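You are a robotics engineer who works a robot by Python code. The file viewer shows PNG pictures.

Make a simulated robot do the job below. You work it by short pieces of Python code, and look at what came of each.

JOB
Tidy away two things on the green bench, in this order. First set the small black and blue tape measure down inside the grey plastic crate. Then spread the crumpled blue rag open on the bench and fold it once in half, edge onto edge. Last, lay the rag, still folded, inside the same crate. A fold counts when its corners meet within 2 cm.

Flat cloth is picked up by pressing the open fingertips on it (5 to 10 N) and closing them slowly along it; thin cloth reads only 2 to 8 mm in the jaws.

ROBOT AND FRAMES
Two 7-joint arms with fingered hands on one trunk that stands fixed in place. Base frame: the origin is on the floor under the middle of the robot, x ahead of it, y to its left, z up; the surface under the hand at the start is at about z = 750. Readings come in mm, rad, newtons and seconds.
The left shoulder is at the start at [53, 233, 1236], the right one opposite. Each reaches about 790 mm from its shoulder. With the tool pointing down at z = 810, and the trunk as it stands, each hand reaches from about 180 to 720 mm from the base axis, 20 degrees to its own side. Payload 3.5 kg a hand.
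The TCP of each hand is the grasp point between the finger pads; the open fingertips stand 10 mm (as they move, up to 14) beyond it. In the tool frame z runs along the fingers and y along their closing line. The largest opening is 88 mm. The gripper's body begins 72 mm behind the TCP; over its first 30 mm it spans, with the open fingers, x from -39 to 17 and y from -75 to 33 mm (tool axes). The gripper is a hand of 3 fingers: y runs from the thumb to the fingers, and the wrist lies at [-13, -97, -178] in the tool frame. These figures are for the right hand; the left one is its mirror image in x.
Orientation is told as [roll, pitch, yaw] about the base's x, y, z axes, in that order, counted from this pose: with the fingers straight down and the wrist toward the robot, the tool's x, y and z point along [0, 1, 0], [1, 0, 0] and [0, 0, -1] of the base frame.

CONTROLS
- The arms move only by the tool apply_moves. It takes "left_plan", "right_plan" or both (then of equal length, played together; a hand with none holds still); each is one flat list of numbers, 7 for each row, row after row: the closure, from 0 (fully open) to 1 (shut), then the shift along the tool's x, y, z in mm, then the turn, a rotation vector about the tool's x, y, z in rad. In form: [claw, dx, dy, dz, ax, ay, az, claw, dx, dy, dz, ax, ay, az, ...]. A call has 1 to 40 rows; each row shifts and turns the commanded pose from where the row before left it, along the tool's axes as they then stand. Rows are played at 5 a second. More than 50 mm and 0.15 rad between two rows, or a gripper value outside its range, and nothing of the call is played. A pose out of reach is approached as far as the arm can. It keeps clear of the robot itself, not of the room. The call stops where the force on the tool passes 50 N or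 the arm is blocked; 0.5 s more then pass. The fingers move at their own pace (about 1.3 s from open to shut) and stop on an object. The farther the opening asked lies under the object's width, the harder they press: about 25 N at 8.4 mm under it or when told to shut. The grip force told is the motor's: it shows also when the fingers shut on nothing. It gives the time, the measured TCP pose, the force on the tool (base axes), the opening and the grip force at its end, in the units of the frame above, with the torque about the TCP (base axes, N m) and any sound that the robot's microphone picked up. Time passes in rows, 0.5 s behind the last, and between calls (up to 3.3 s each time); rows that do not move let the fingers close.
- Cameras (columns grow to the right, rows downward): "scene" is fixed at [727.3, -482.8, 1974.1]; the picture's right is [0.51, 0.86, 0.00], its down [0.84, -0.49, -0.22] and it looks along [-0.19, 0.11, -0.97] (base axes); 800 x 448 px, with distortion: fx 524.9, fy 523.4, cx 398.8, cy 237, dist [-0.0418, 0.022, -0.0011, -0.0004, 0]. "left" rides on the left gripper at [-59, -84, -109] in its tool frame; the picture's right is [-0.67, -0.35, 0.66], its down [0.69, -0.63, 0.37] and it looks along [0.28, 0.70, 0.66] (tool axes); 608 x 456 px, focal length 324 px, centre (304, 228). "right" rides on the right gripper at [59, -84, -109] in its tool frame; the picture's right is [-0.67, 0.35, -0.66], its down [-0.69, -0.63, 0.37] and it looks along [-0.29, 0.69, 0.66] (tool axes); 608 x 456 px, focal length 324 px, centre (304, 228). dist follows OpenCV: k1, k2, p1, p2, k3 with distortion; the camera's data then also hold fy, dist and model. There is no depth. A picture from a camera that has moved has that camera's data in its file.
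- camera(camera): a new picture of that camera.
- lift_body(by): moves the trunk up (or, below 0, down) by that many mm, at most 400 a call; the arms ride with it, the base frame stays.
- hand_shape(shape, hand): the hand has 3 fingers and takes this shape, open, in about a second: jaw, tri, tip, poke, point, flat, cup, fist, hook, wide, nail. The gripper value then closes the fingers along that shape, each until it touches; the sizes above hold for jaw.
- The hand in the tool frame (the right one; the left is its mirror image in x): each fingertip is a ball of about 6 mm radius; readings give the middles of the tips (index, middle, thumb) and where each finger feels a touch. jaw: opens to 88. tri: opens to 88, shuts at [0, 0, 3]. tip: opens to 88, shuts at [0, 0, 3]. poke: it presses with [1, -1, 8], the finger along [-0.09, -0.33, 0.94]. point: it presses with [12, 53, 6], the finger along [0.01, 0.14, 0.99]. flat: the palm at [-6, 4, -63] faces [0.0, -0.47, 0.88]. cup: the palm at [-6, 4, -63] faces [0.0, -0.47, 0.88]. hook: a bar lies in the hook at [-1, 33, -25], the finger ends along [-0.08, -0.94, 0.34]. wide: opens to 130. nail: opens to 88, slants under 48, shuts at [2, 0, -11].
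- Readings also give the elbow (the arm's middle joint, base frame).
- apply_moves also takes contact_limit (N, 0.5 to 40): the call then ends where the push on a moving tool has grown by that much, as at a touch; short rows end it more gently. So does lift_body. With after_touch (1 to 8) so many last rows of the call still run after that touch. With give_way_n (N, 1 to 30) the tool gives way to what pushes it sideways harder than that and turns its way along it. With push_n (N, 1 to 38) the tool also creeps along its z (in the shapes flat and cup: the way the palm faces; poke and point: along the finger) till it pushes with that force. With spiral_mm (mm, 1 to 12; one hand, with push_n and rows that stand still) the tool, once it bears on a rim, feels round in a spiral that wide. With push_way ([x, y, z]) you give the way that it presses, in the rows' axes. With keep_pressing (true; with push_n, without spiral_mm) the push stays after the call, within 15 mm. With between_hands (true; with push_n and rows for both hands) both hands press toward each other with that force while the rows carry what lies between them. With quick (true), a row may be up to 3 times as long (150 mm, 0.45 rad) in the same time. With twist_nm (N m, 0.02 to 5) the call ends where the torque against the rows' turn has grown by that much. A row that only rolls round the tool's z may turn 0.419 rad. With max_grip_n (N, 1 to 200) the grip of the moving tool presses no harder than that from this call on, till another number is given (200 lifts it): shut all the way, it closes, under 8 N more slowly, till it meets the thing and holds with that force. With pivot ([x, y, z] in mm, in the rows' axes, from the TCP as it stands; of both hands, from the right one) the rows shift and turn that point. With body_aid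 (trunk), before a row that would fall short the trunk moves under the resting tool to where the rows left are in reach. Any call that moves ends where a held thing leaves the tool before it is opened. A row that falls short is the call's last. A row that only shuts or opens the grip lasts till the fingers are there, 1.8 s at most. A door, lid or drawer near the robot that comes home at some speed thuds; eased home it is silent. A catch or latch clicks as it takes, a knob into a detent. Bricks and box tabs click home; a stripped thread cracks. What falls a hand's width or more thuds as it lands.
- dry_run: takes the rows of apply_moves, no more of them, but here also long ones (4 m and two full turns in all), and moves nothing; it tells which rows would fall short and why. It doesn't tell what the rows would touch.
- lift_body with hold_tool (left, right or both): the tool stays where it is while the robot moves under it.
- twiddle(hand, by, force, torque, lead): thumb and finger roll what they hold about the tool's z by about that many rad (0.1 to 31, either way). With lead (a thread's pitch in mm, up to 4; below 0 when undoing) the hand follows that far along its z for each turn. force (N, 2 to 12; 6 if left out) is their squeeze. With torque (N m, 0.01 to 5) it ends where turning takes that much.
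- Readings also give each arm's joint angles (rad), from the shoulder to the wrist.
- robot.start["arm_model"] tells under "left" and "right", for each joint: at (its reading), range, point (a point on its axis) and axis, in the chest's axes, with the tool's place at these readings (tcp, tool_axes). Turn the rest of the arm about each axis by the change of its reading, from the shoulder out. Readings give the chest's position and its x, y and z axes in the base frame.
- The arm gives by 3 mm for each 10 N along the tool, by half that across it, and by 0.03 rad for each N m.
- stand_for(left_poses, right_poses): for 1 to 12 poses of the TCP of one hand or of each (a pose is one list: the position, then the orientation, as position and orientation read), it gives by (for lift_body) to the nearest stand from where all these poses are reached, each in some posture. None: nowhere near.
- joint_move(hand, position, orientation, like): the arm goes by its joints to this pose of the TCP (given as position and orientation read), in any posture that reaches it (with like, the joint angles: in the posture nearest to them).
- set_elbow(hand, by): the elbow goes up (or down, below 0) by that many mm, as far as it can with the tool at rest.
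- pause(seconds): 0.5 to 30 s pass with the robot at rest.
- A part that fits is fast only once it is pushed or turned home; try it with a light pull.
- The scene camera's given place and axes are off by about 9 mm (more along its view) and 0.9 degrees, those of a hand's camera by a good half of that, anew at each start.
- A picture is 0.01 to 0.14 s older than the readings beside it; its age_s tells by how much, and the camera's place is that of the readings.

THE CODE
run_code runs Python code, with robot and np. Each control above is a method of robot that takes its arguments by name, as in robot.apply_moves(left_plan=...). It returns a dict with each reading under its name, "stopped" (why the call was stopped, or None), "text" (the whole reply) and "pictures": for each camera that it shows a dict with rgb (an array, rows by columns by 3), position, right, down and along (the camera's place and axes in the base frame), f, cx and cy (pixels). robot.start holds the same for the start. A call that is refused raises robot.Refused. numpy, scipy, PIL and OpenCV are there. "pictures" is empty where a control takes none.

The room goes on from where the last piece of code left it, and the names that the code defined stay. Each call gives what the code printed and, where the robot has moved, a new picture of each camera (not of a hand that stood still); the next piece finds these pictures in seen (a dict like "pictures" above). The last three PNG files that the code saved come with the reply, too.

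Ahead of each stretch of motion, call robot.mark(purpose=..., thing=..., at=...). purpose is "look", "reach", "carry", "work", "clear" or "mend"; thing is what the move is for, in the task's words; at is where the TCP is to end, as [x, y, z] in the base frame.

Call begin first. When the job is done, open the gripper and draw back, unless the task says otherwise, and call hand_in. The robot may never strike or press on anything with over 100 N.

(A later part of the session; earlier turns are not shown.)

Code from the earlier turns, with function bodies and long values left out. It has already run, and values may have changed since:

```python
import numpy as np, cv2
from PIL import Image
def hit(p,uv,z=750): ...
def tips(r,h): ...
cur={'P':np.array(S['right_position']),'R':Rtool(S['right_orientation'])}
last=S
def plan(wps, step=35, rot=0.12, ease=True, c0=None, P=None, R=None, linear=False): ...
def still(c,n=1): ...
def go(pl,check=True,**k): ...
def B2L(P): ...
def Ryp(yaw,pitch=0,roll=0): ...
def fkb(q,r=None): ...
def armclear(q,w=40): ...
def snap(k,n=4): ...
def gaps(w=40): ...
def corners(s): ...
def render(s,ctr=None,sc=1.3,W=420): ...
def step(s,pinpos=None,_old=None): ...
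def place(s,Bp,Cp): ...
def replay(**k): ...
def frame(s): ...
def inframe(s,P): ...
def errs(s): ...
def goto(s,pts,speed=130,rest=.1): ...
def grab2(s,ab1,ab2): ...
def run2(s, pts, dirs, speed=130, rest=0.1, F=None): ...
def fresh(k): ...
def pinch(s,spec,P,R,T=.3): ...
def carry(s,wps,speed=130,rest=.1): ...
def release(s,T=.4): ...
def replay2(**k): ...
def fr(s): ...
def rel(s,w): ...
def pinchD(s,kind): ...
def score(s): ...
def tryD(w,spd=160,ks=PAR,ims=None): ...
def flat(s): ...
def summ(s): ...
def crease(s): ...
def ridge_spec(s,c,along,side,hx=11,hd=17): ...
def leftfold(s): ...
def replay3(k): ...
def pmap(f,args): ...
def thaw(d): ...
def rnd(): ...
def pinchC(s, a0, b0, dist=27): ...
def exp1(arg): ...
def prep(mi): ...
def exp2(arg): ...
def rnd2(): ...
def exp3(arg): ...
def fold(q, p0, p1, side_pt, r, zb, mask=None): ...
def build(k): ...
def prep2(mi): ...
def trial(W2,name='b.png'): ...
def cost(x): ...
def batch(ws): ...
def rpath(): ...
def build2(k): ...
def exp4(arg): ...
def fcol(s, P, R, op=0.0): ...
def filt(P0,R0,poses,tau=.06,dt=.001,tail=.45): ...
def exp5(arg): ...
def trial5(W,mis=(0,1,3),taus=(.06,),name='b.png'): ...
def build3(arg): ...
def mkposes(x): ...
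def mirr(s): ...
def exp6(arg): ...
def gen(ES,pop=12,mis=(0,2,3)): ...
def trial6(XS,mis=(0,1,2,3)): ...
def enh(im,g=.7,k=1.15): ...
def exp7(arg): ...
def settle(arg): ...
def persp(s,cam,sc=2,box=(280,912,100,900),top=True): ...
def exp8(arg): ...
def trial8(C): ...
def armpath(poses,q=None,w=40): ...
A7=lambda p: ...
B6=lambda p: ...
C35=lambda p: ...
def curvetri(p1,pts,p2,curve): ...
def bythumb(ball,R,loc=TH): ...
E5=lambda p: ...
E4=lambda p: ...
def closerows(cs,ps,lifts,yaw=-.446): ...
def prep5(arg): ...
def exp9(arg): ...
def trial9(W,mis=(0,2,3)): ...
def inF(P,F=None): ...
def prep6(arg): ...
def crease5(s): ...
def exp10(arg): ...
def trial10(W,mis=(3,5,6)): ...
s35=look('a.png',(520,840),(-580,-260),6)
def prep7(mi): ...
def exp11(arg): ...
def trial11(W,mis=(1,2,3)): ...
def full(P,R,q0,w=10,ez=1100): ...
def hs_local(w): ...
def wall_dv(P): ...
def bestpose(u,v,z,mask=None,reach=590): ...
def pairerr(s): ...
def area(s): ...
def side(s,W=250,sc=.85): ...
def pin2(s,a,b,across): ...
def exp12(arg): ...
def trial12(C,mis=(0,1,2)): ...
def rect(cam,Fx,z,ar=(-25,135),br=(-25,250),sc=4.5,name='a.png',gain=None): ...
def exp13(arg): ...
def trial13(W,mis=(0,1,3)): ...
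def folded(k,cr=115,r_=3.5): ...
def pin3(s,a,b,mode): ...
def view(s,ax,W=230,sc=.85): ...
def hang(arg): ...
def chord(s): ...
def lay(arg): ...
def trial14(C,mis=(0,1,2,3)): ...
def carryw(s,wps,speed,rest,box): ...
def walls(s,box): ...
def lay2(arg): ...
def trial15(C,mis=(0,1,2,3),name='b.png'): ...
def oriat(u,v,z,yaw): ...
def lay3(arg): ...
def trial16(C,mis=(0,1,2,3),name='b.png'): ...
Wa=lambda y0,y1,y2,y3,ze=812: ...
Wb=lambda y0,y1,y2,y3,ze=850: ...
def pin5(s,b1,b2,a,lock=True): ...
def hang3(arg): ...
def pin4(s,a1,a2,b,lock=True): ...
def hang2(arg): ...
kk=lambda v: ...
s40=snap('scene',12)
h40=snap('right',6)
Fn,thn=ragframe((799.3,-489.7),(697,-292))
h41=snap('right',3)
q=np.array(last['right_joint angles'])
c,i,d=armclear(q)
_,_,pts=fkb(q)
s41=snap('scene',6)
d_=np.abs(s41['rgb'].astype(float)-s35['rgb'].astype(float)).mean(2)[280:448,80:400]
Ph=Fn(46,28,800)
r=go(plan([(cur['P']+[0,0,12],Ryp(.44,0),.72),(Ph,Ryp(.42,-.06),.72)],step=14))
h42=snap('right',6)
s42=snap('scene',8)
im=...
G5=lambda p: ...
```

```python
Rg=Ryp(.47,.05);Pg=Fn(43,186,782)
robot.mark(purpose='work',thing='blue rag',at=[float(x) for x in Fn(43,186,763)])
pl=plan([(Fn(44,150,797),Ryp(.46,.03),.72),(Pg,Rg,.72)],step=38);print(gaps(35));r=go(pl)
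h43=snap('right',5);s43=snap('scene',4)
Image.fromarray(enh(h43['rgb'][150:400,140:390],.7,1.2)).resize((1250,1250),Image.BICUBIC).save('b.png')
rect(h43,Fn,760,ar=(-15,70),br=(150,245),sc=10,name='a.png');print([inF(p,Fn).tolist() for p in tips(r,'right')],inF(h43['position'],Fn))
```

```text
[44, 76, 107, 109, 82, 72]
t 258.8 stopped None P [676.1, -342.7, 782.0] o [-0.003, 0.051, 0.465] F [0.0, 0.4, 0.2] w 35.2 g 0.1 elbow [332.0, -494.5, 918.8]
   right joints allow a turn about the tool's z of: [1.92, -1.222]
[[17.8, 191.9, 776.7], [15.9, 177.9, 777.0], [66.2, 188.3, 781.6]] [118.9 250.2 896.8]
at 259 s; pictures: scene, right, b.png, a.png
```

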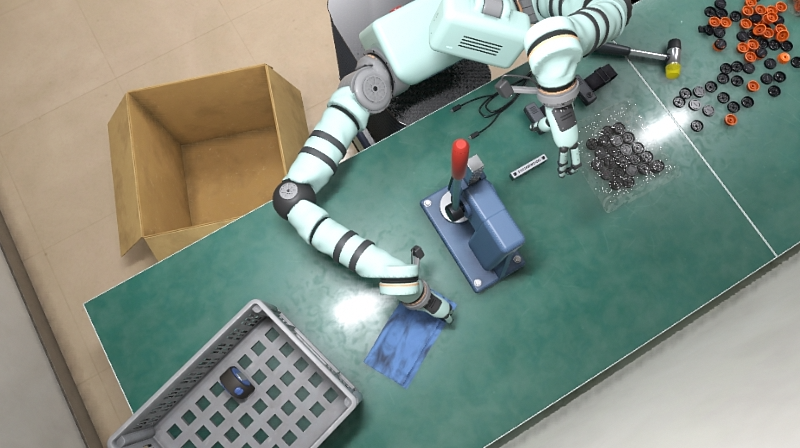

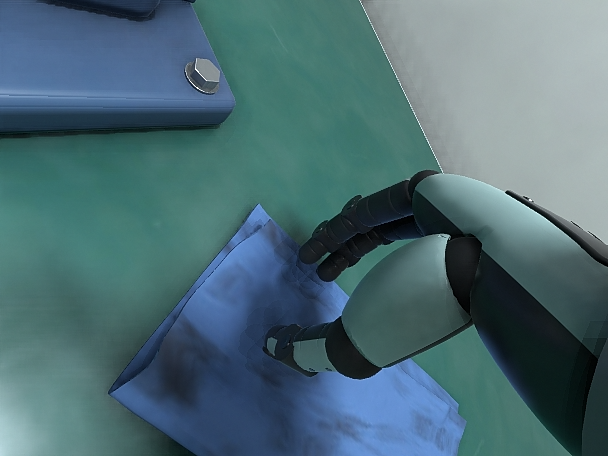

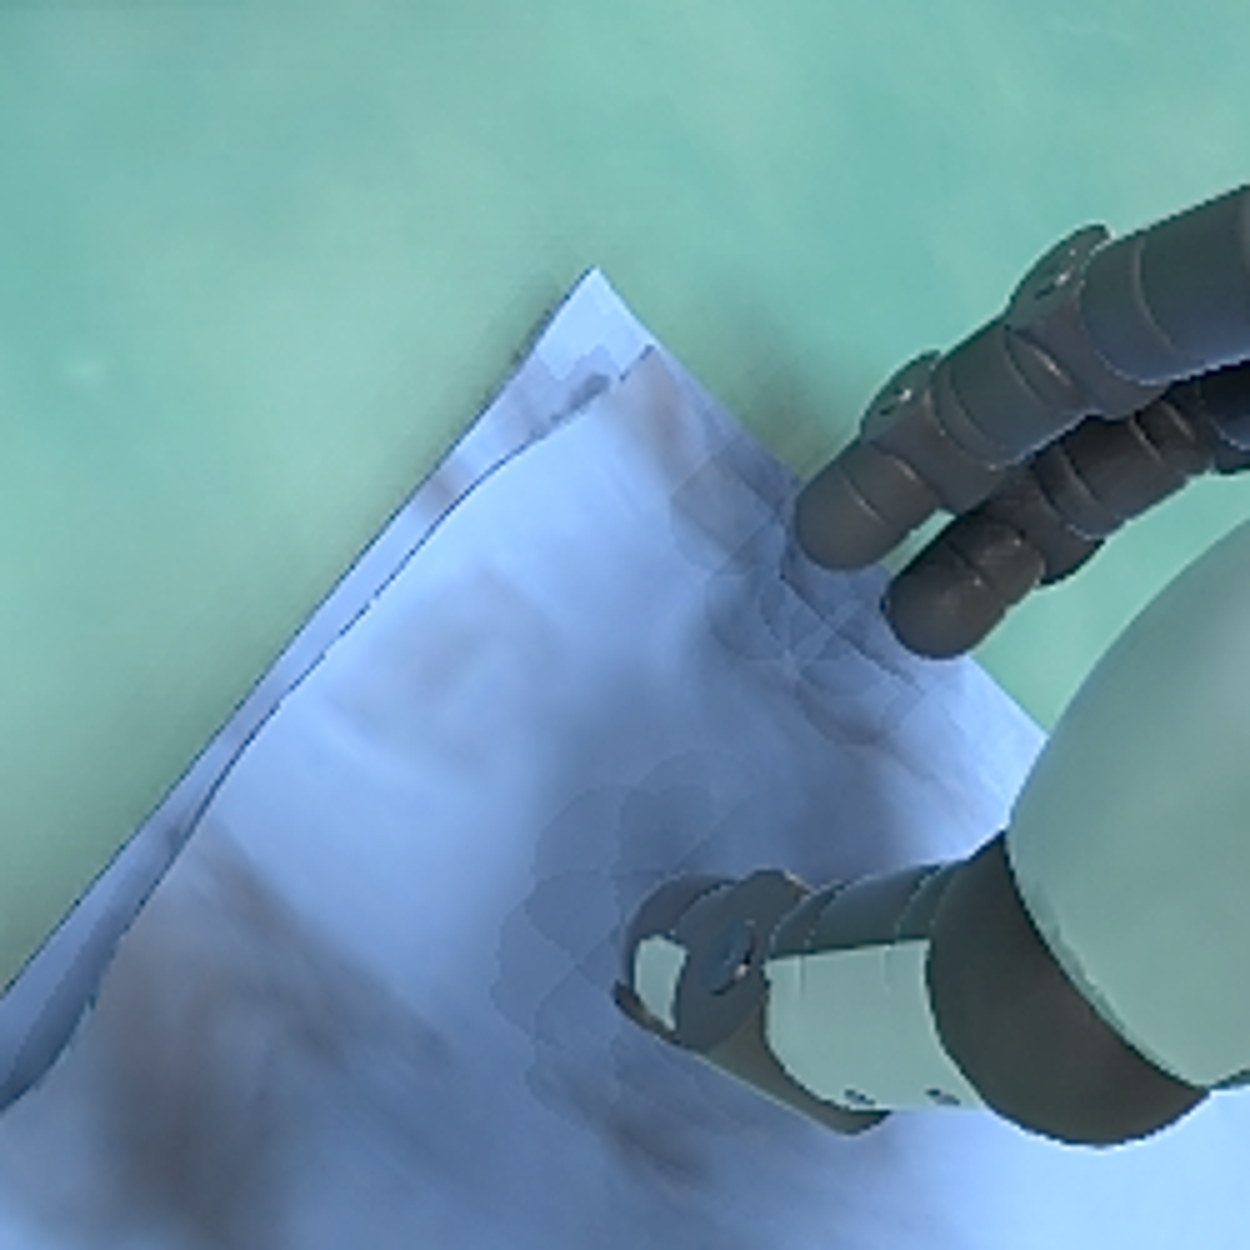

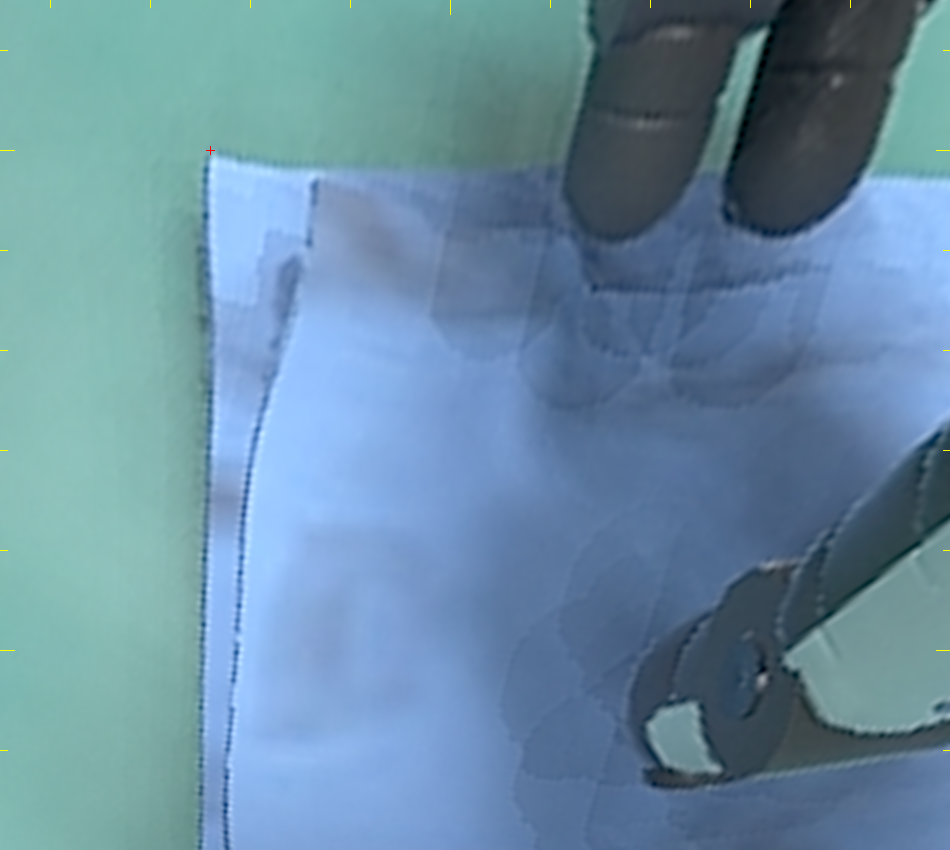

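```python
import inspect
s50=snap('scene',4); h50=snap('right',4)
Image.fromarray(enh(h50['rgb'])).resize((1216,912),Image.BICUBIC).save('a.png')
rect(s50,Fn,757,name='b.png')
Image.fromarray(s50['rgb']).resize((1600,896),Image.BICUBIC).save('c.png')
print(last['text'])
```

```text
time: 258.8
left_position: [557.7, -55.7, 1107.3]
left_orientation: [0.003, 0.003, -0.001]
left_ft_force: [0.3, 0.0, -0.3]
left_moment: [0.01, 0.01, 0.01]
left_width: 87.6
left_grasp_force: 0.1
left_shape: jaw
left_fingertips: [[-4.3, 49.4, 2.2], [9.1, 50.4, 3.4], [0.3, -49.9, 0.6]]
left_joint angles: [2.859, 0.543, -1.225, 1.021, 2.449, -2.372, 1.974]
left_elbow: [380.5, 185.3, 1128.9]
right_position: [676.1, -342.7, 782.0]
right_orientation: [-0.003, 0.051, 0.465]
right_ft_force: [0.0, 0.4, 0.2]
right_moment: [0.03, -0.02, 0.0]
right_width: 35.2
right_grasp_force: 0.1
right_shape: wide
right_fingertips: [[5.0, 24.2, 4.1], [-8.9, 26.3, 3.7], [0.8, -24.3, 1.6]]
right_joint angles: [1.562, 1.524, -0.81, 1.578, 2.021, -1.353, 0.38]
right_elbow: [332.0, -494.5, 918.8]
right joints allow a turn about the tool's z of: [1.92, -1.222]
trunk travel left (down, up): [-12.0, 442.0]
chest position: [122.0, -0.8, 900.9]
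chest axes: [[0.8715, 0.0007, -0.4904], [0.0001, 1.0, 0.0017], [0.4904, -0.0015, 0.8715]]
at 259 s; pictures: a.png, b.png, c.png
```

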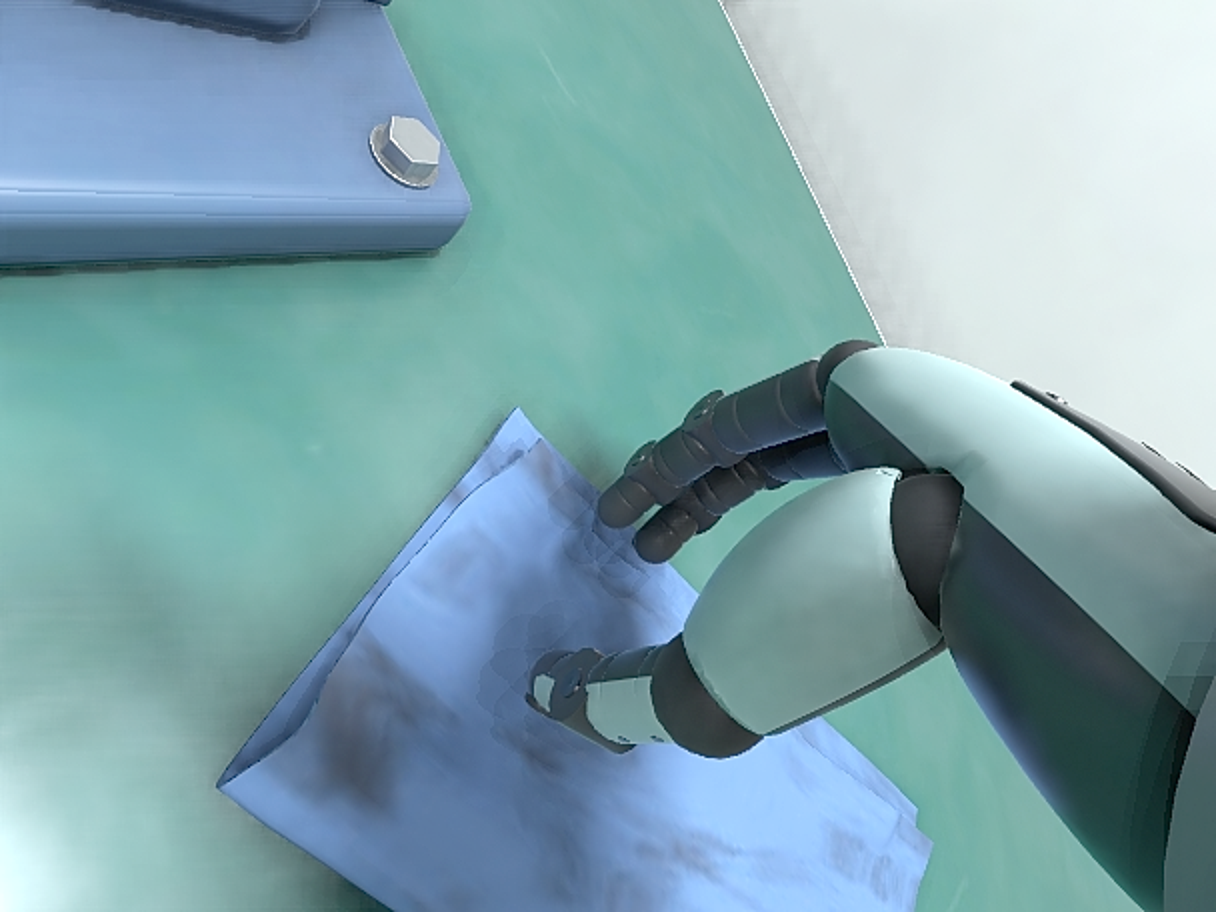

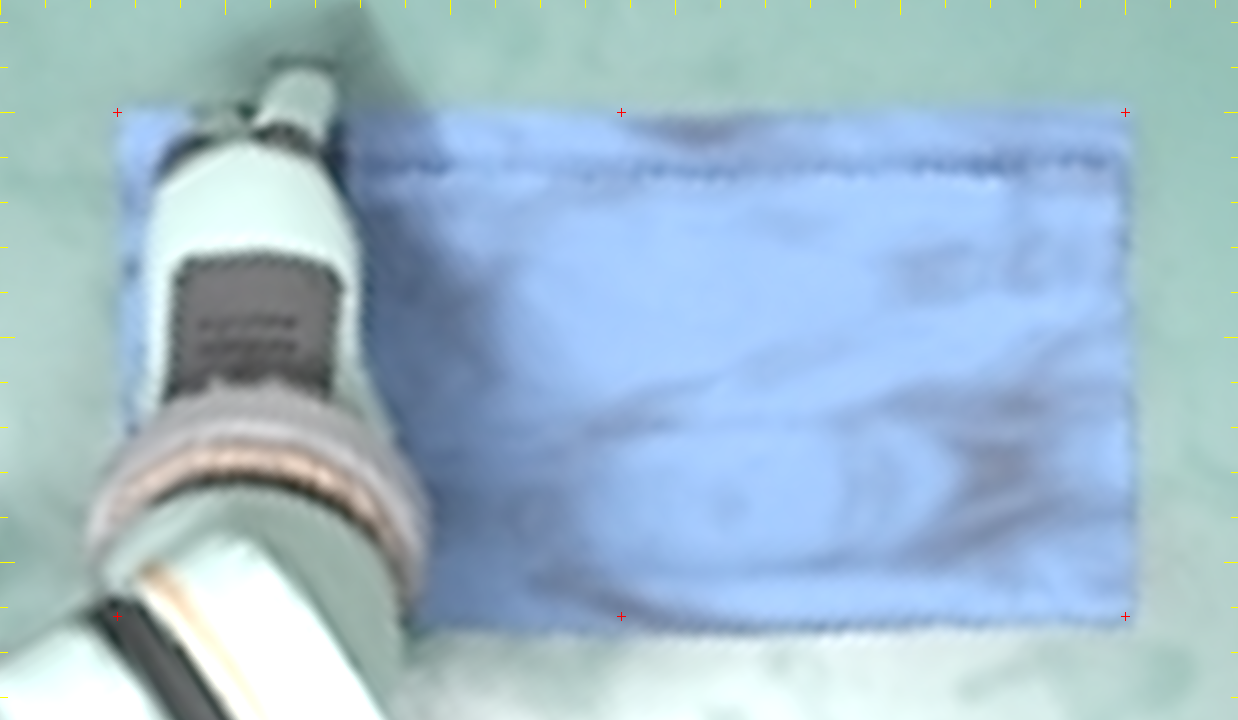

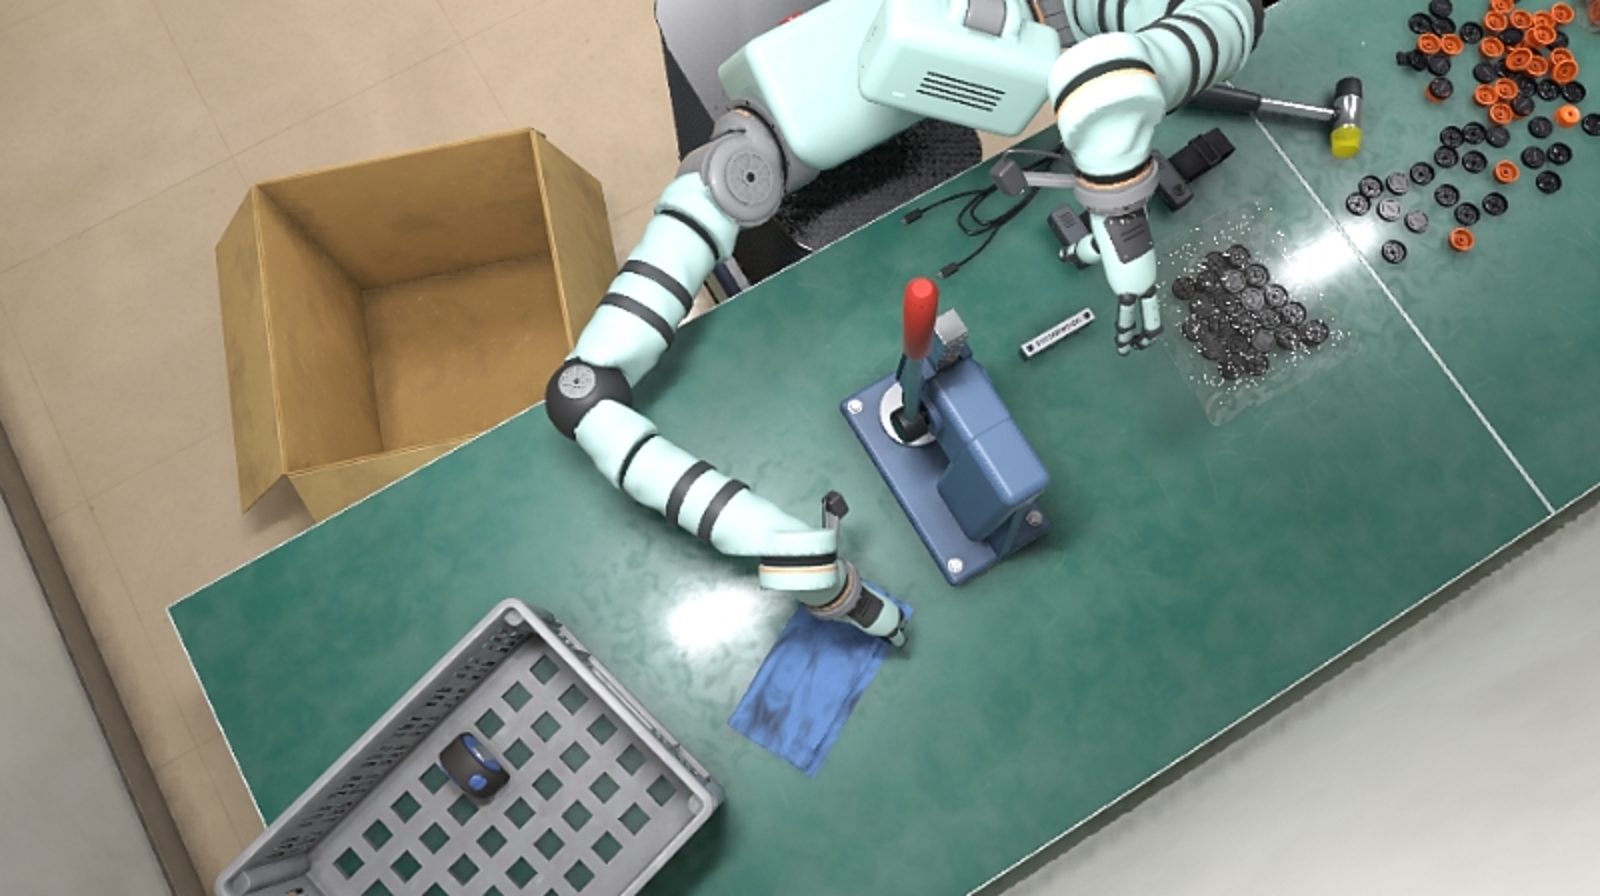

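```python
print([inF(t,Fn) for t in tips(last,'right')])
R1=Ryp(0.465,0.05)
Pt=cur['P'].copy(); Pt[2]=757
robot.mark(purpose='work',thing='blue rag',at=[float(Pt[0]),float(Pt[1]),762.0])
pl=plan([(Pt,R1,0.72)],step=5,ease=False)
r=go(pl,contact_limit=4)
print([inF(t,Fn) for t in tips(last,'right')])
h51=snap('right',3)
Image.fromarray(enh(h51['rgb'])).resize((1216,912),Image.BICUBIC).save('a.png')
```

```text
[array([ 17.8, 191.9, 776.7]), array([ 15.9, 177.9, 777. ]), array([ 66.2, 188.3, 781.6])]
t 260.5 stopped stopped in row 5 (right hand): the force on the tool changed by as much as was asked; the commanded pose now lies on the row's line, as far along as the tool got P [676.1, -342.4, 762.4] o [-0.006, 0.05, 0.467] F [-0.6, -0.8, 0.7] w 35.6 g 0.1 elbow [334.8, -495.1, 912.6]
   right joints allow a turn about the tool's z of: [1.92, -1.222]
   stopped in row 5 (right hand): the force on the tool changed by as much as was asked; the commanded pose now lies on the row's line, as far along as the tool got
[array([ 17.7, 192.2, 757.1]), array([ 18.3, 178.1, 758.6]), array([ 66.1, 188.5, 762. ])]
at 260 s; pictures: scene, right, a.png
```

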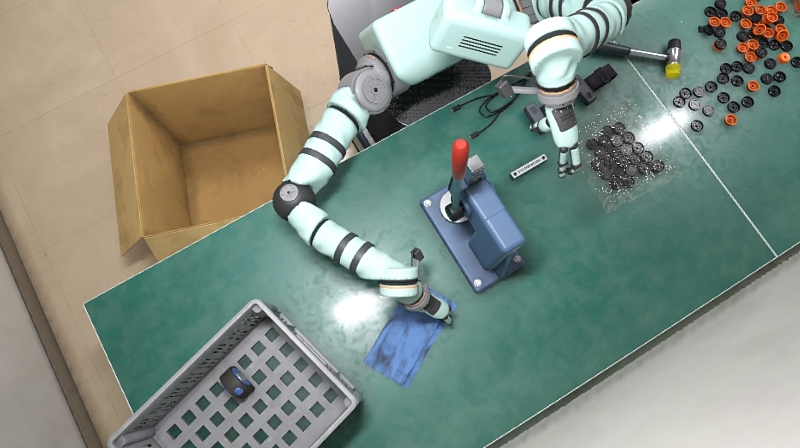

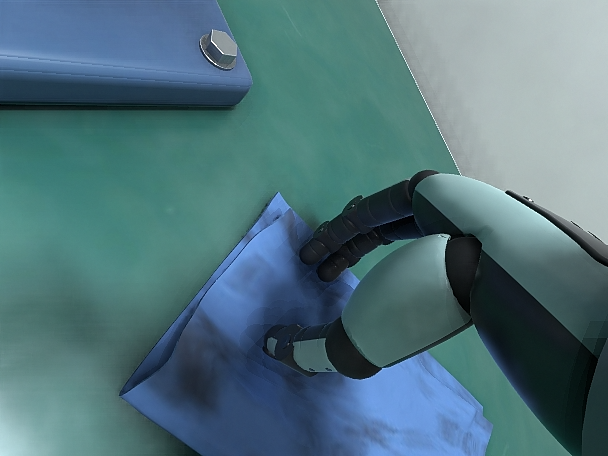

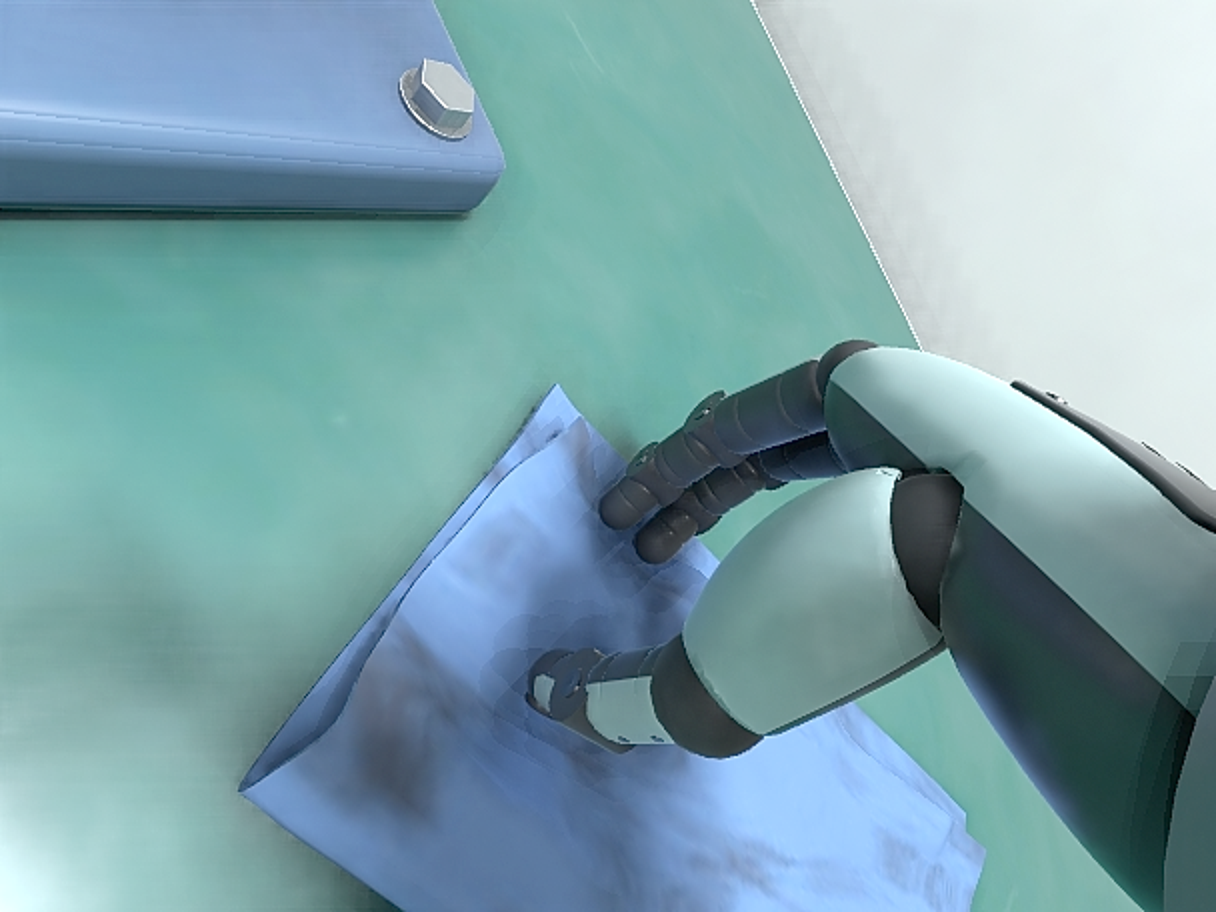

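```python
def crop(im,x0,y0,x1,y1,s):
    return np.array(Image.fromarray(enh(im)[y0:y1,x0:x1]).resize(((x1-x0)*s,(y1-y0)*s),Image.BICUBIC))
a=crop(h50['rgb'],225,185,325,285,7);b=crop(h51['rgb'],240,170,340,270,7)
Image.fromarray(np.hstack([a,b])).save('a.png')
for z in (753,756,760,764,768):
    print(z,'C',inF(hit(h50,(258.3,203.5),z),Fn),inF(hit(h51,(277.5,191.5),z),Fn),'D',inF(hit(h50,(270,219),z),Fn),inF(hit(h51,(290.5,208.5),z),Fn))
```

```text
753 C [ -5.  222.6 753. ] [ -4. 222. 753.] D [ -2.8 211.5 753. ] [ -2.1 210.5 753. ]
756 C [ -2.4 223.2 756. ] [ -1.  222.6 756. ] D [ -0.3 212.3 756. ] [  0.9 211.5 756. ]
760 C [  1. 224. 760.] [  3.  223.5 760. ] D [  3.1 213.4 760. ] [  4.8 212.7 760. ]
764 C [  4.5 224.7 764. ] [  7.  224.4 764. ] D [  6.5 214.4 764. ] [  8.7 214.  764. ]
768 C [  7.9 225.5 768. ] [ 10.9 225.3 768. ] D [  9.9 215.5 768. ] [ 12.6 215.3 768. ]
at 260 s; pictures: a.png
```

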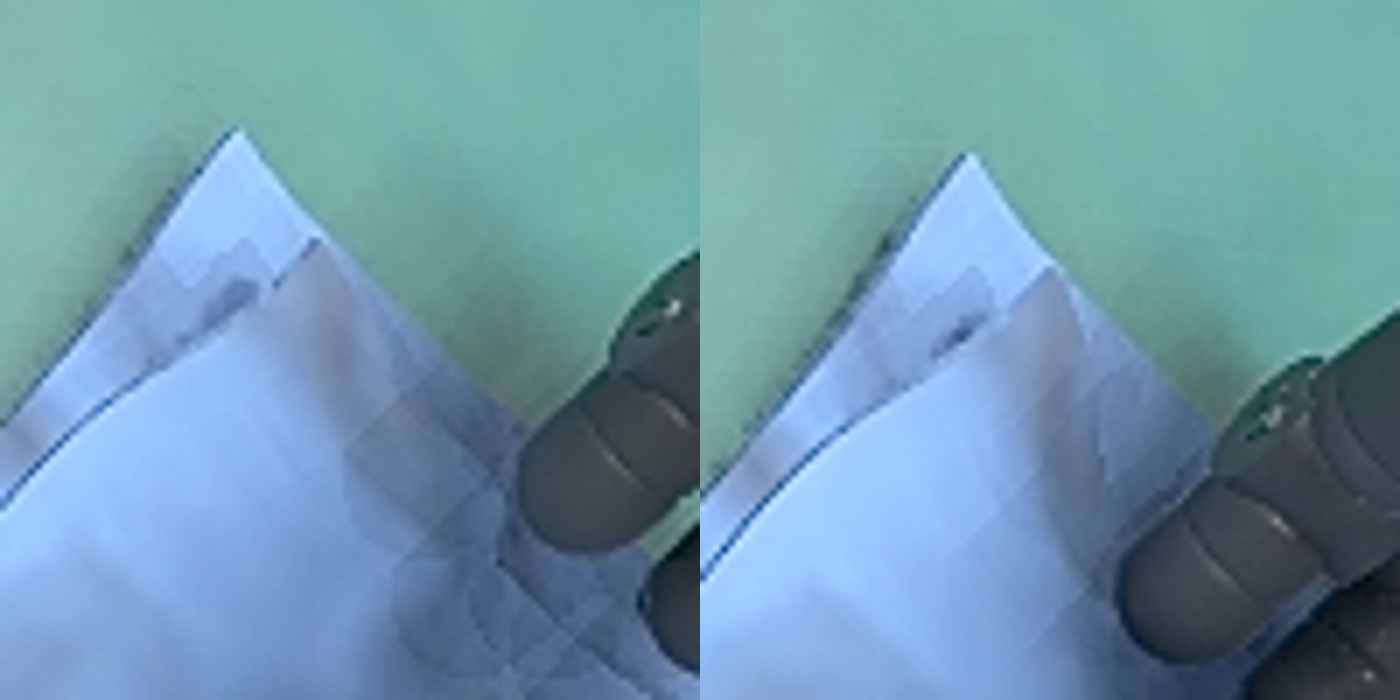

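```python
d=Fn(-5,3,0)-Fn(0,0,0)
Pt=cur['P']+d
robot.mark(purpose='work',thing='blue rag',at=[float(x) for x in Pt])
pl=plan([(Pt,cur['R'],0.72)],step=2,ease=False)
r=go(pl)
print([inF(t,Fn) for t in tips(last,'right')])
h52=snap('right',3)
a=rect(h51,Fn,758,ar=(-25,125),br=(140,250),sc=6,name=None);b=rect(h52,Fn,758,ar=(-25,125),br=(140,250),sc=6,name=None)
Image.fromarray(np.hstack([a,b])).save('a.png')
a=crop(h51['rgb'],240,170,340,270,7);b=crop(h52['rgb'],240,170,340,270,7)
Image.fromarray(np.hstack([a,b])).save('b.png')
```

```text
t 261.5 stopped None P [681.1, -339.1, 762.5] o [-0.004, 0.051, 0.467] F [0.2, -0.4, 1.6] w 36.4 g 0.0 elbow [336.5, -491.9, 909.6]
   right joints allow a turn about the tool's z of: [1.92, -1.396]
[array([ 12.9, 192.7, 758.1]), array([ 12.3, 178.7, 758.6]), array([ 60.1, 189.1, 762.1])]
at 261 s; pictures: scene, right, a.png, b.png
```

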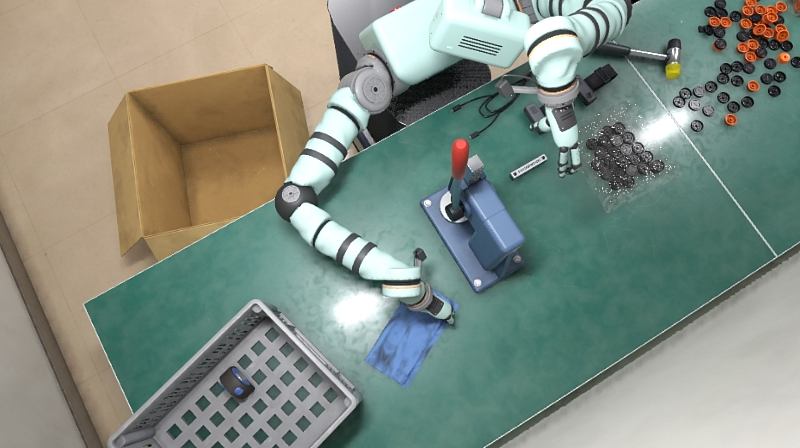

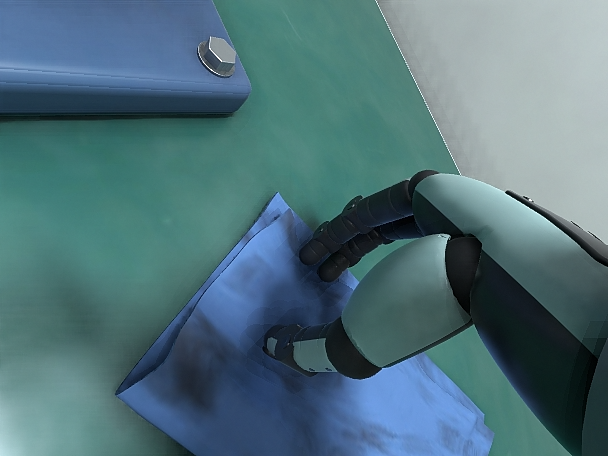

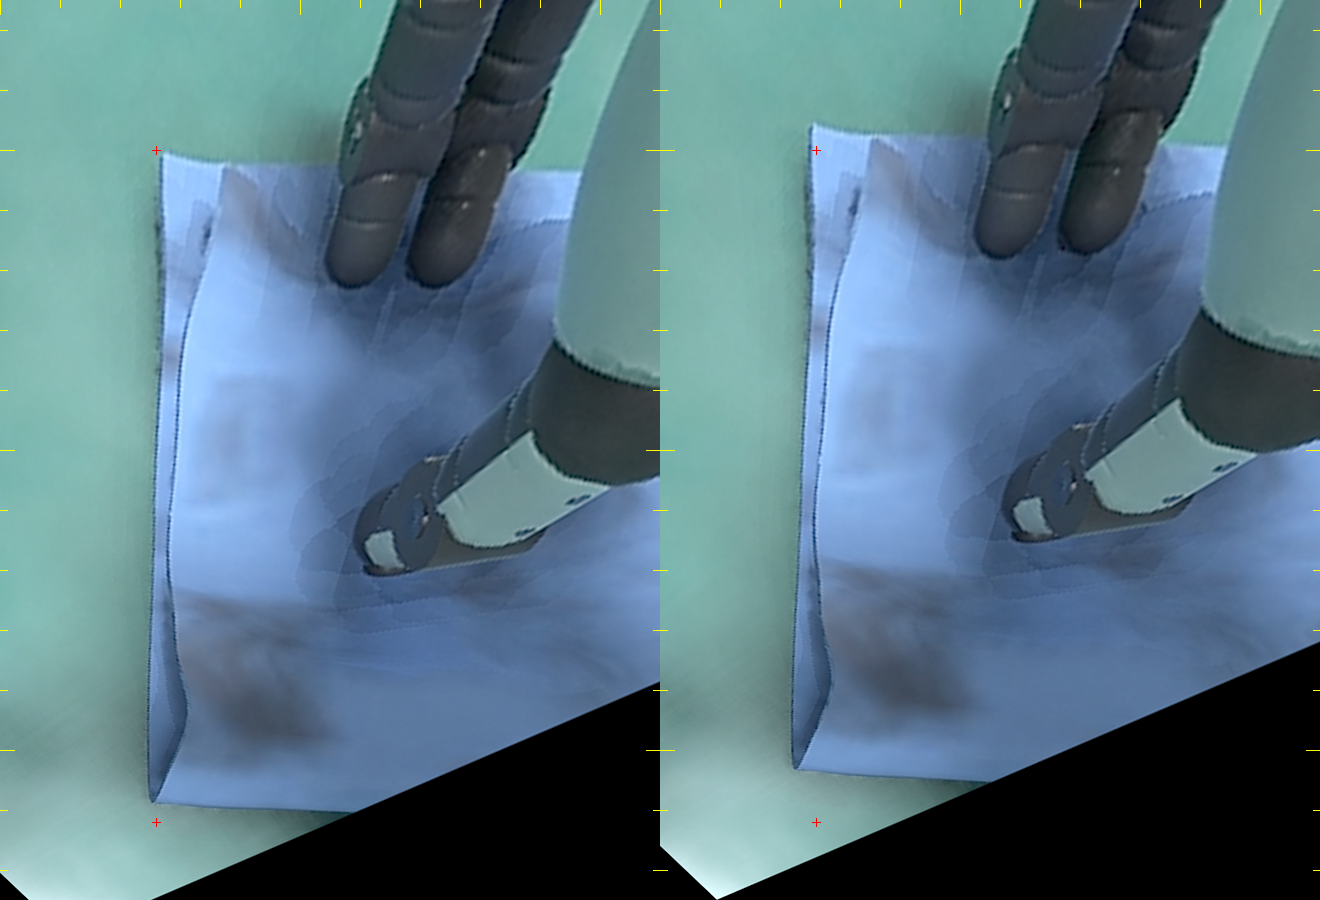

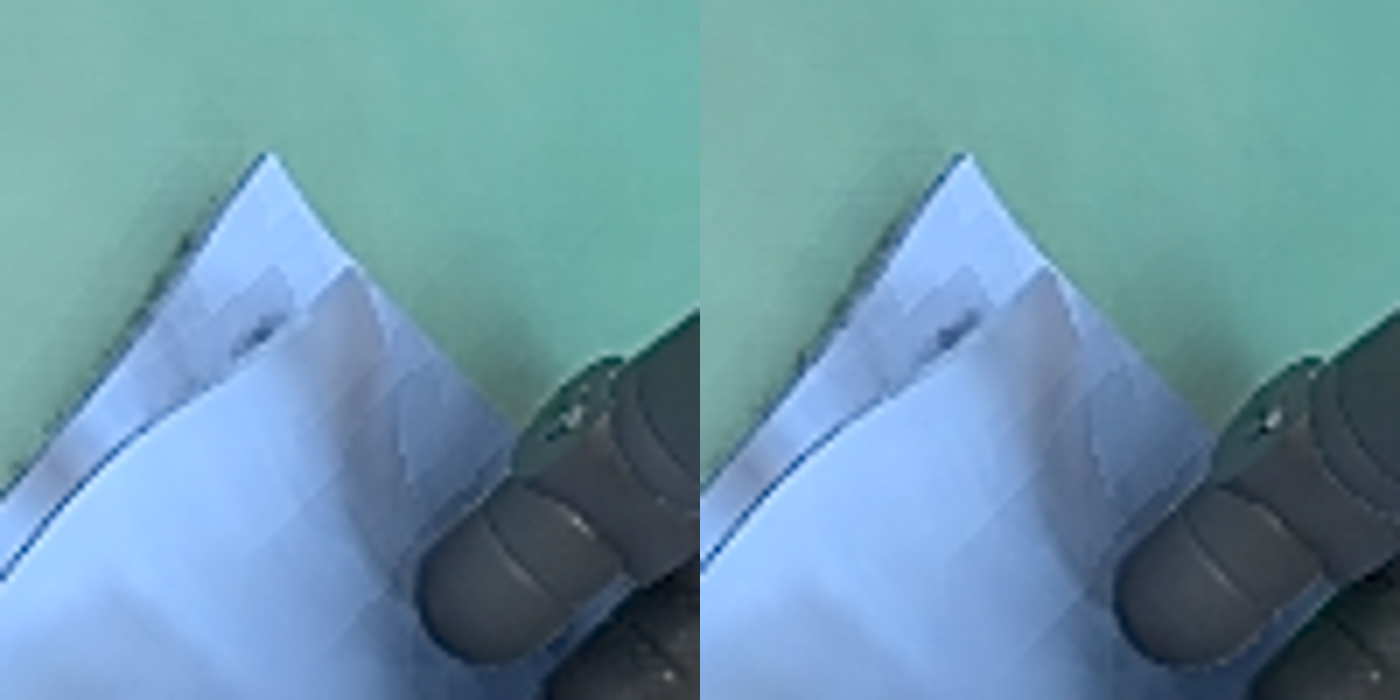

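```python
R1=Ryp(0.465,0.05)
P0=cur['P'].copy()
dF=lambda a,b,z: Fn(a,b,z)-Fn(0,0,0)
Pa=P0+dF(1,2,13);Pb=P0+dF(1,16,15);Pc=P0+dF(-1,19,0)
robot.mark(purpose='work',thing='blue rag',at=[float(x) for x in Pc])
pl=plan([(Pa,R1,0.72),(Pb,R1,0.72),(P0+dF(0,17.5,8),R1,.72)],step=9,ease=False)
print(gaps())
r=go(pl)
pl=plan([(Pc+dF(-.5,.5,-4),R1,0.72)],step=4,ease=False)
r=go(pl,check=False,contact_limit=4)
print([inF(t,Fn) for t in tips(last,'right')])
h53=snap('right',3)
a=rect(h52,Fn,758,ar=(-25,125),br=(140,250),sc=6,name=None);b=rect(h53,Fn,758,ar=(-25,125),br=(140,250),sc=6,name=None)
Image.fromarray(np.hstack([a,b])).save('a.png')
```

```text
[69, 66, 57, 53]
t 262.7 stopped None P [672.1, -324.6, 770.1] o [0.003, 0.044, 0.468] F [0.4, -0.1, 0.6] w 36.0 g 0.1 elbow [334.9, -491.7, 914.0]
   right joints allow a turn about the tool's z of: [1.92, -1.222]
t 264.2 stopped stopped in row 4 (right hand): the force on the tool changed by as much as was asked; the commanded pose now lies on the row's line, as far along as the tool got P [672.5, -320.4, 762.8] o [-0.002, 0.049, 0.468] F [0.0, 0.7, 0.3] w 36.5 g 0.1 elbow [336.8, -489.2, 908.6]
   right joints allow a turn about the tool's z of: [1.92, -1.396]
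   stopped in row 4 (right hand): the force on the tool changed by as much as was asked; the commanded pose now lies on the row's line, as far along as the tool got
[array([ 10.9, 213.3, 758.1]), array([ 11.4, 199.3, 759. ]), array([ 59.2, 209.7, 762.4])]
at 264 s; pictures: scene, right, a.png
```

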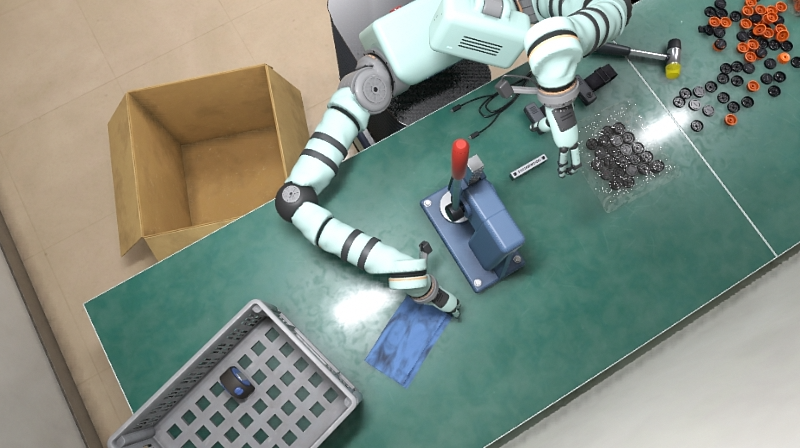

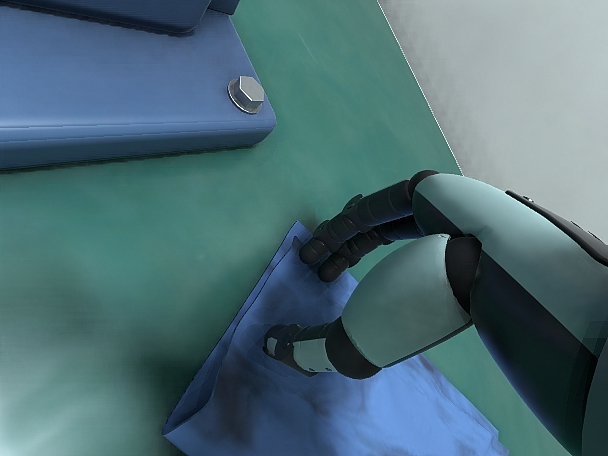

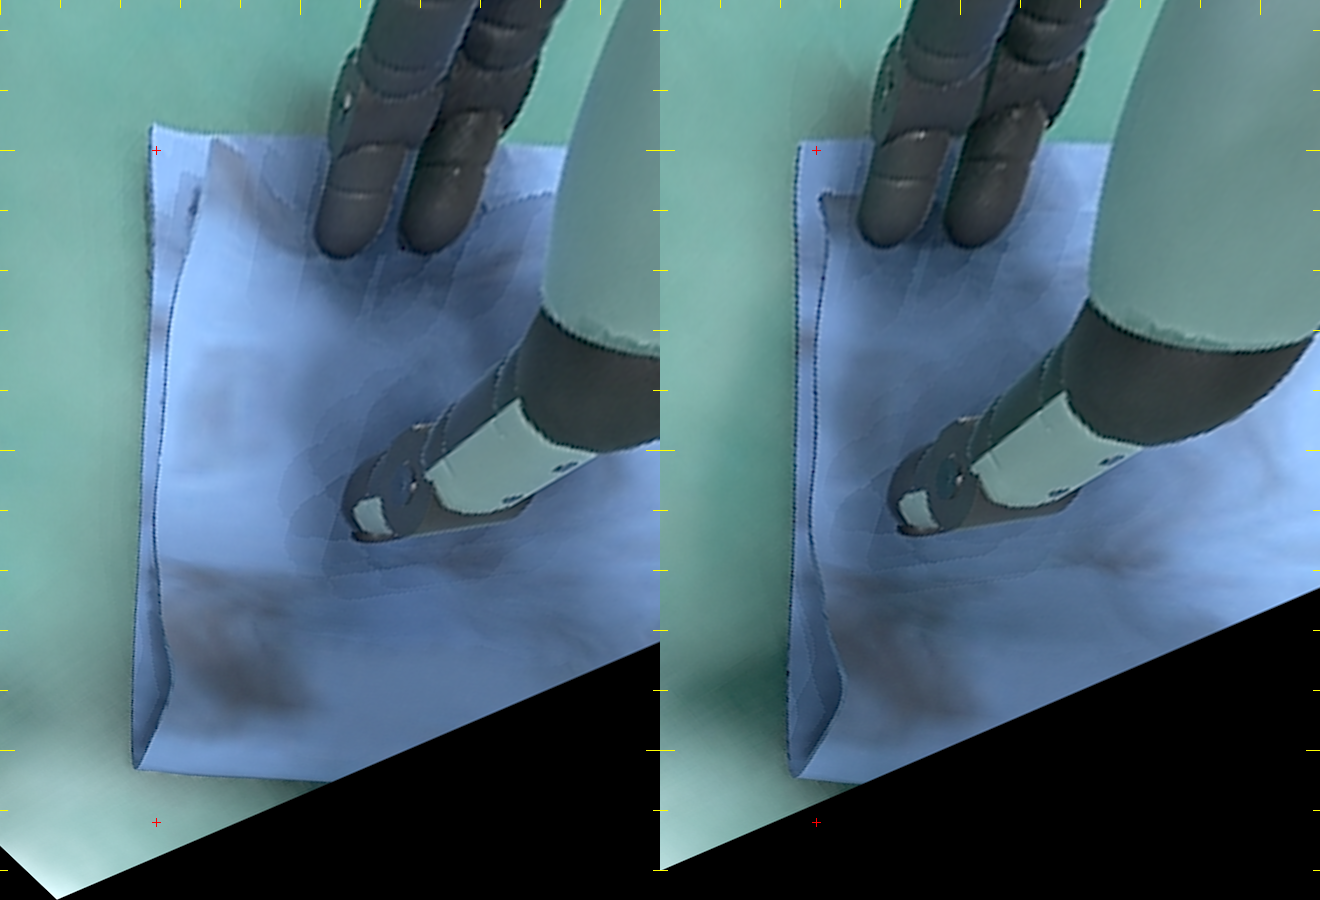

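```python
s53=snap('scene',5)
rect(s53,Fn,755,name='a.png')
R2=Ryp(0.44,0.0)
Ph=Fn(31,24,785)
pl=plan([(cur['P']+[0,0,14],R1,.72),(Fn(33,180,790),R1,.72),(Fn(32,70,790),R2,.72),(Ph,R2,.72)],step=30)
print(gaps());print(armpath(plan.poses)[0]);print(robot.dry_run(right_plan=pl)['text'])
```

```text
[51, 70, 97, 123, 95, 67, 39, 25]
[(np.float64(0.0), 90, 161, [342, -489, 913]), (np.float64(0.0), 117, 157, [347, -485, 914]), (np.float64(0.0), 141, 148, [351, -483, 911]), (np.float64(0.0), 162, 122, [357, -479, 907]), (np.float64(0.0), 179, 94, [367, -472, 904]), (np.float64(0.0), 173, 68, [381, -461, 902]), (np.float64(0.0), 159, 42, [403, -439, 906]), (np.float64(0.0), 148, 29, [421, -418, 914])]
every row is in reach
right fingertips at the last pose, as now bent (base frame): [[781.0, -469.0, 781.0], [787.0, -482.0, 781.0], [738.0, -494.0, 782.0]]
at 264 s; pictures: scene, a.png
```

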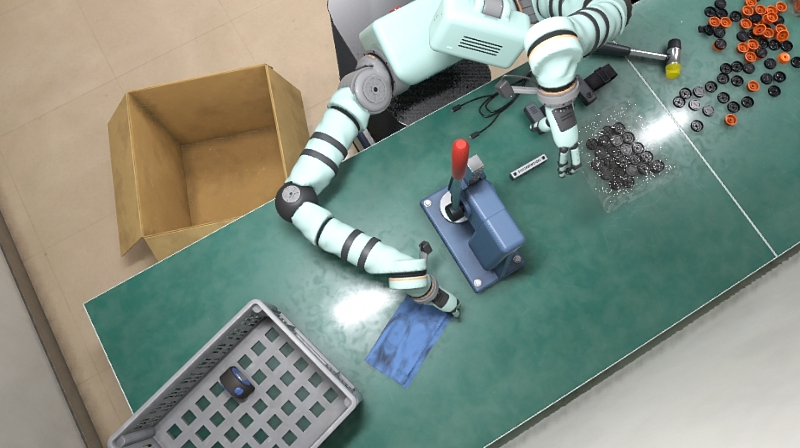

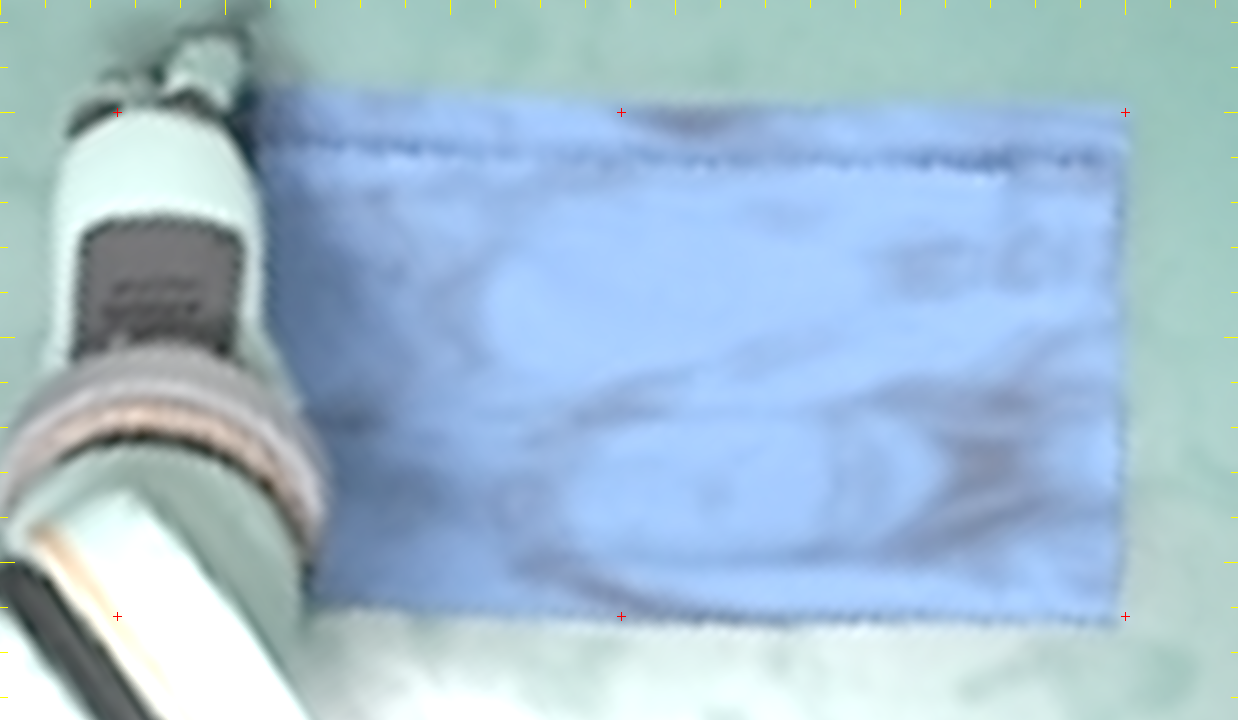

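```python
robot.mark(purpose='reach',thing='blue rag',at=[float(x) for x in Fn(32,24,762)])
r=go(pl)
print([inF(t,Fn) for t in tips(last,'right')])
h54=snap('right',3);s54=snap('scene',5)
rect(s54,Fn,755,name='a.png')
Image.fromarray(enh(h54['rgb'])).resize((1216,912),Image.BICUBIC).save('b.png')
rect(h54,Fn,755,name='c.png')
```

```text
t 266.6 stopped None P [762.7, -484.5, 784.8] o [0.005, 0.005, 0.438] F [-0.2, -0.1, 0.3] w 36.5 g 0.0 elbow [415.4, -414.6, 916.4]
   right joints allow a turn about the tool's z of: [1.92, 0.0]
[array([  5.9,  25.4, 781.2]), array([  6.8,  11.4, 781.9]), array([ 54.4,  23.2, 783.3])]
at 267 s; pictures: scene, right, a.png, b.png, c.png
```

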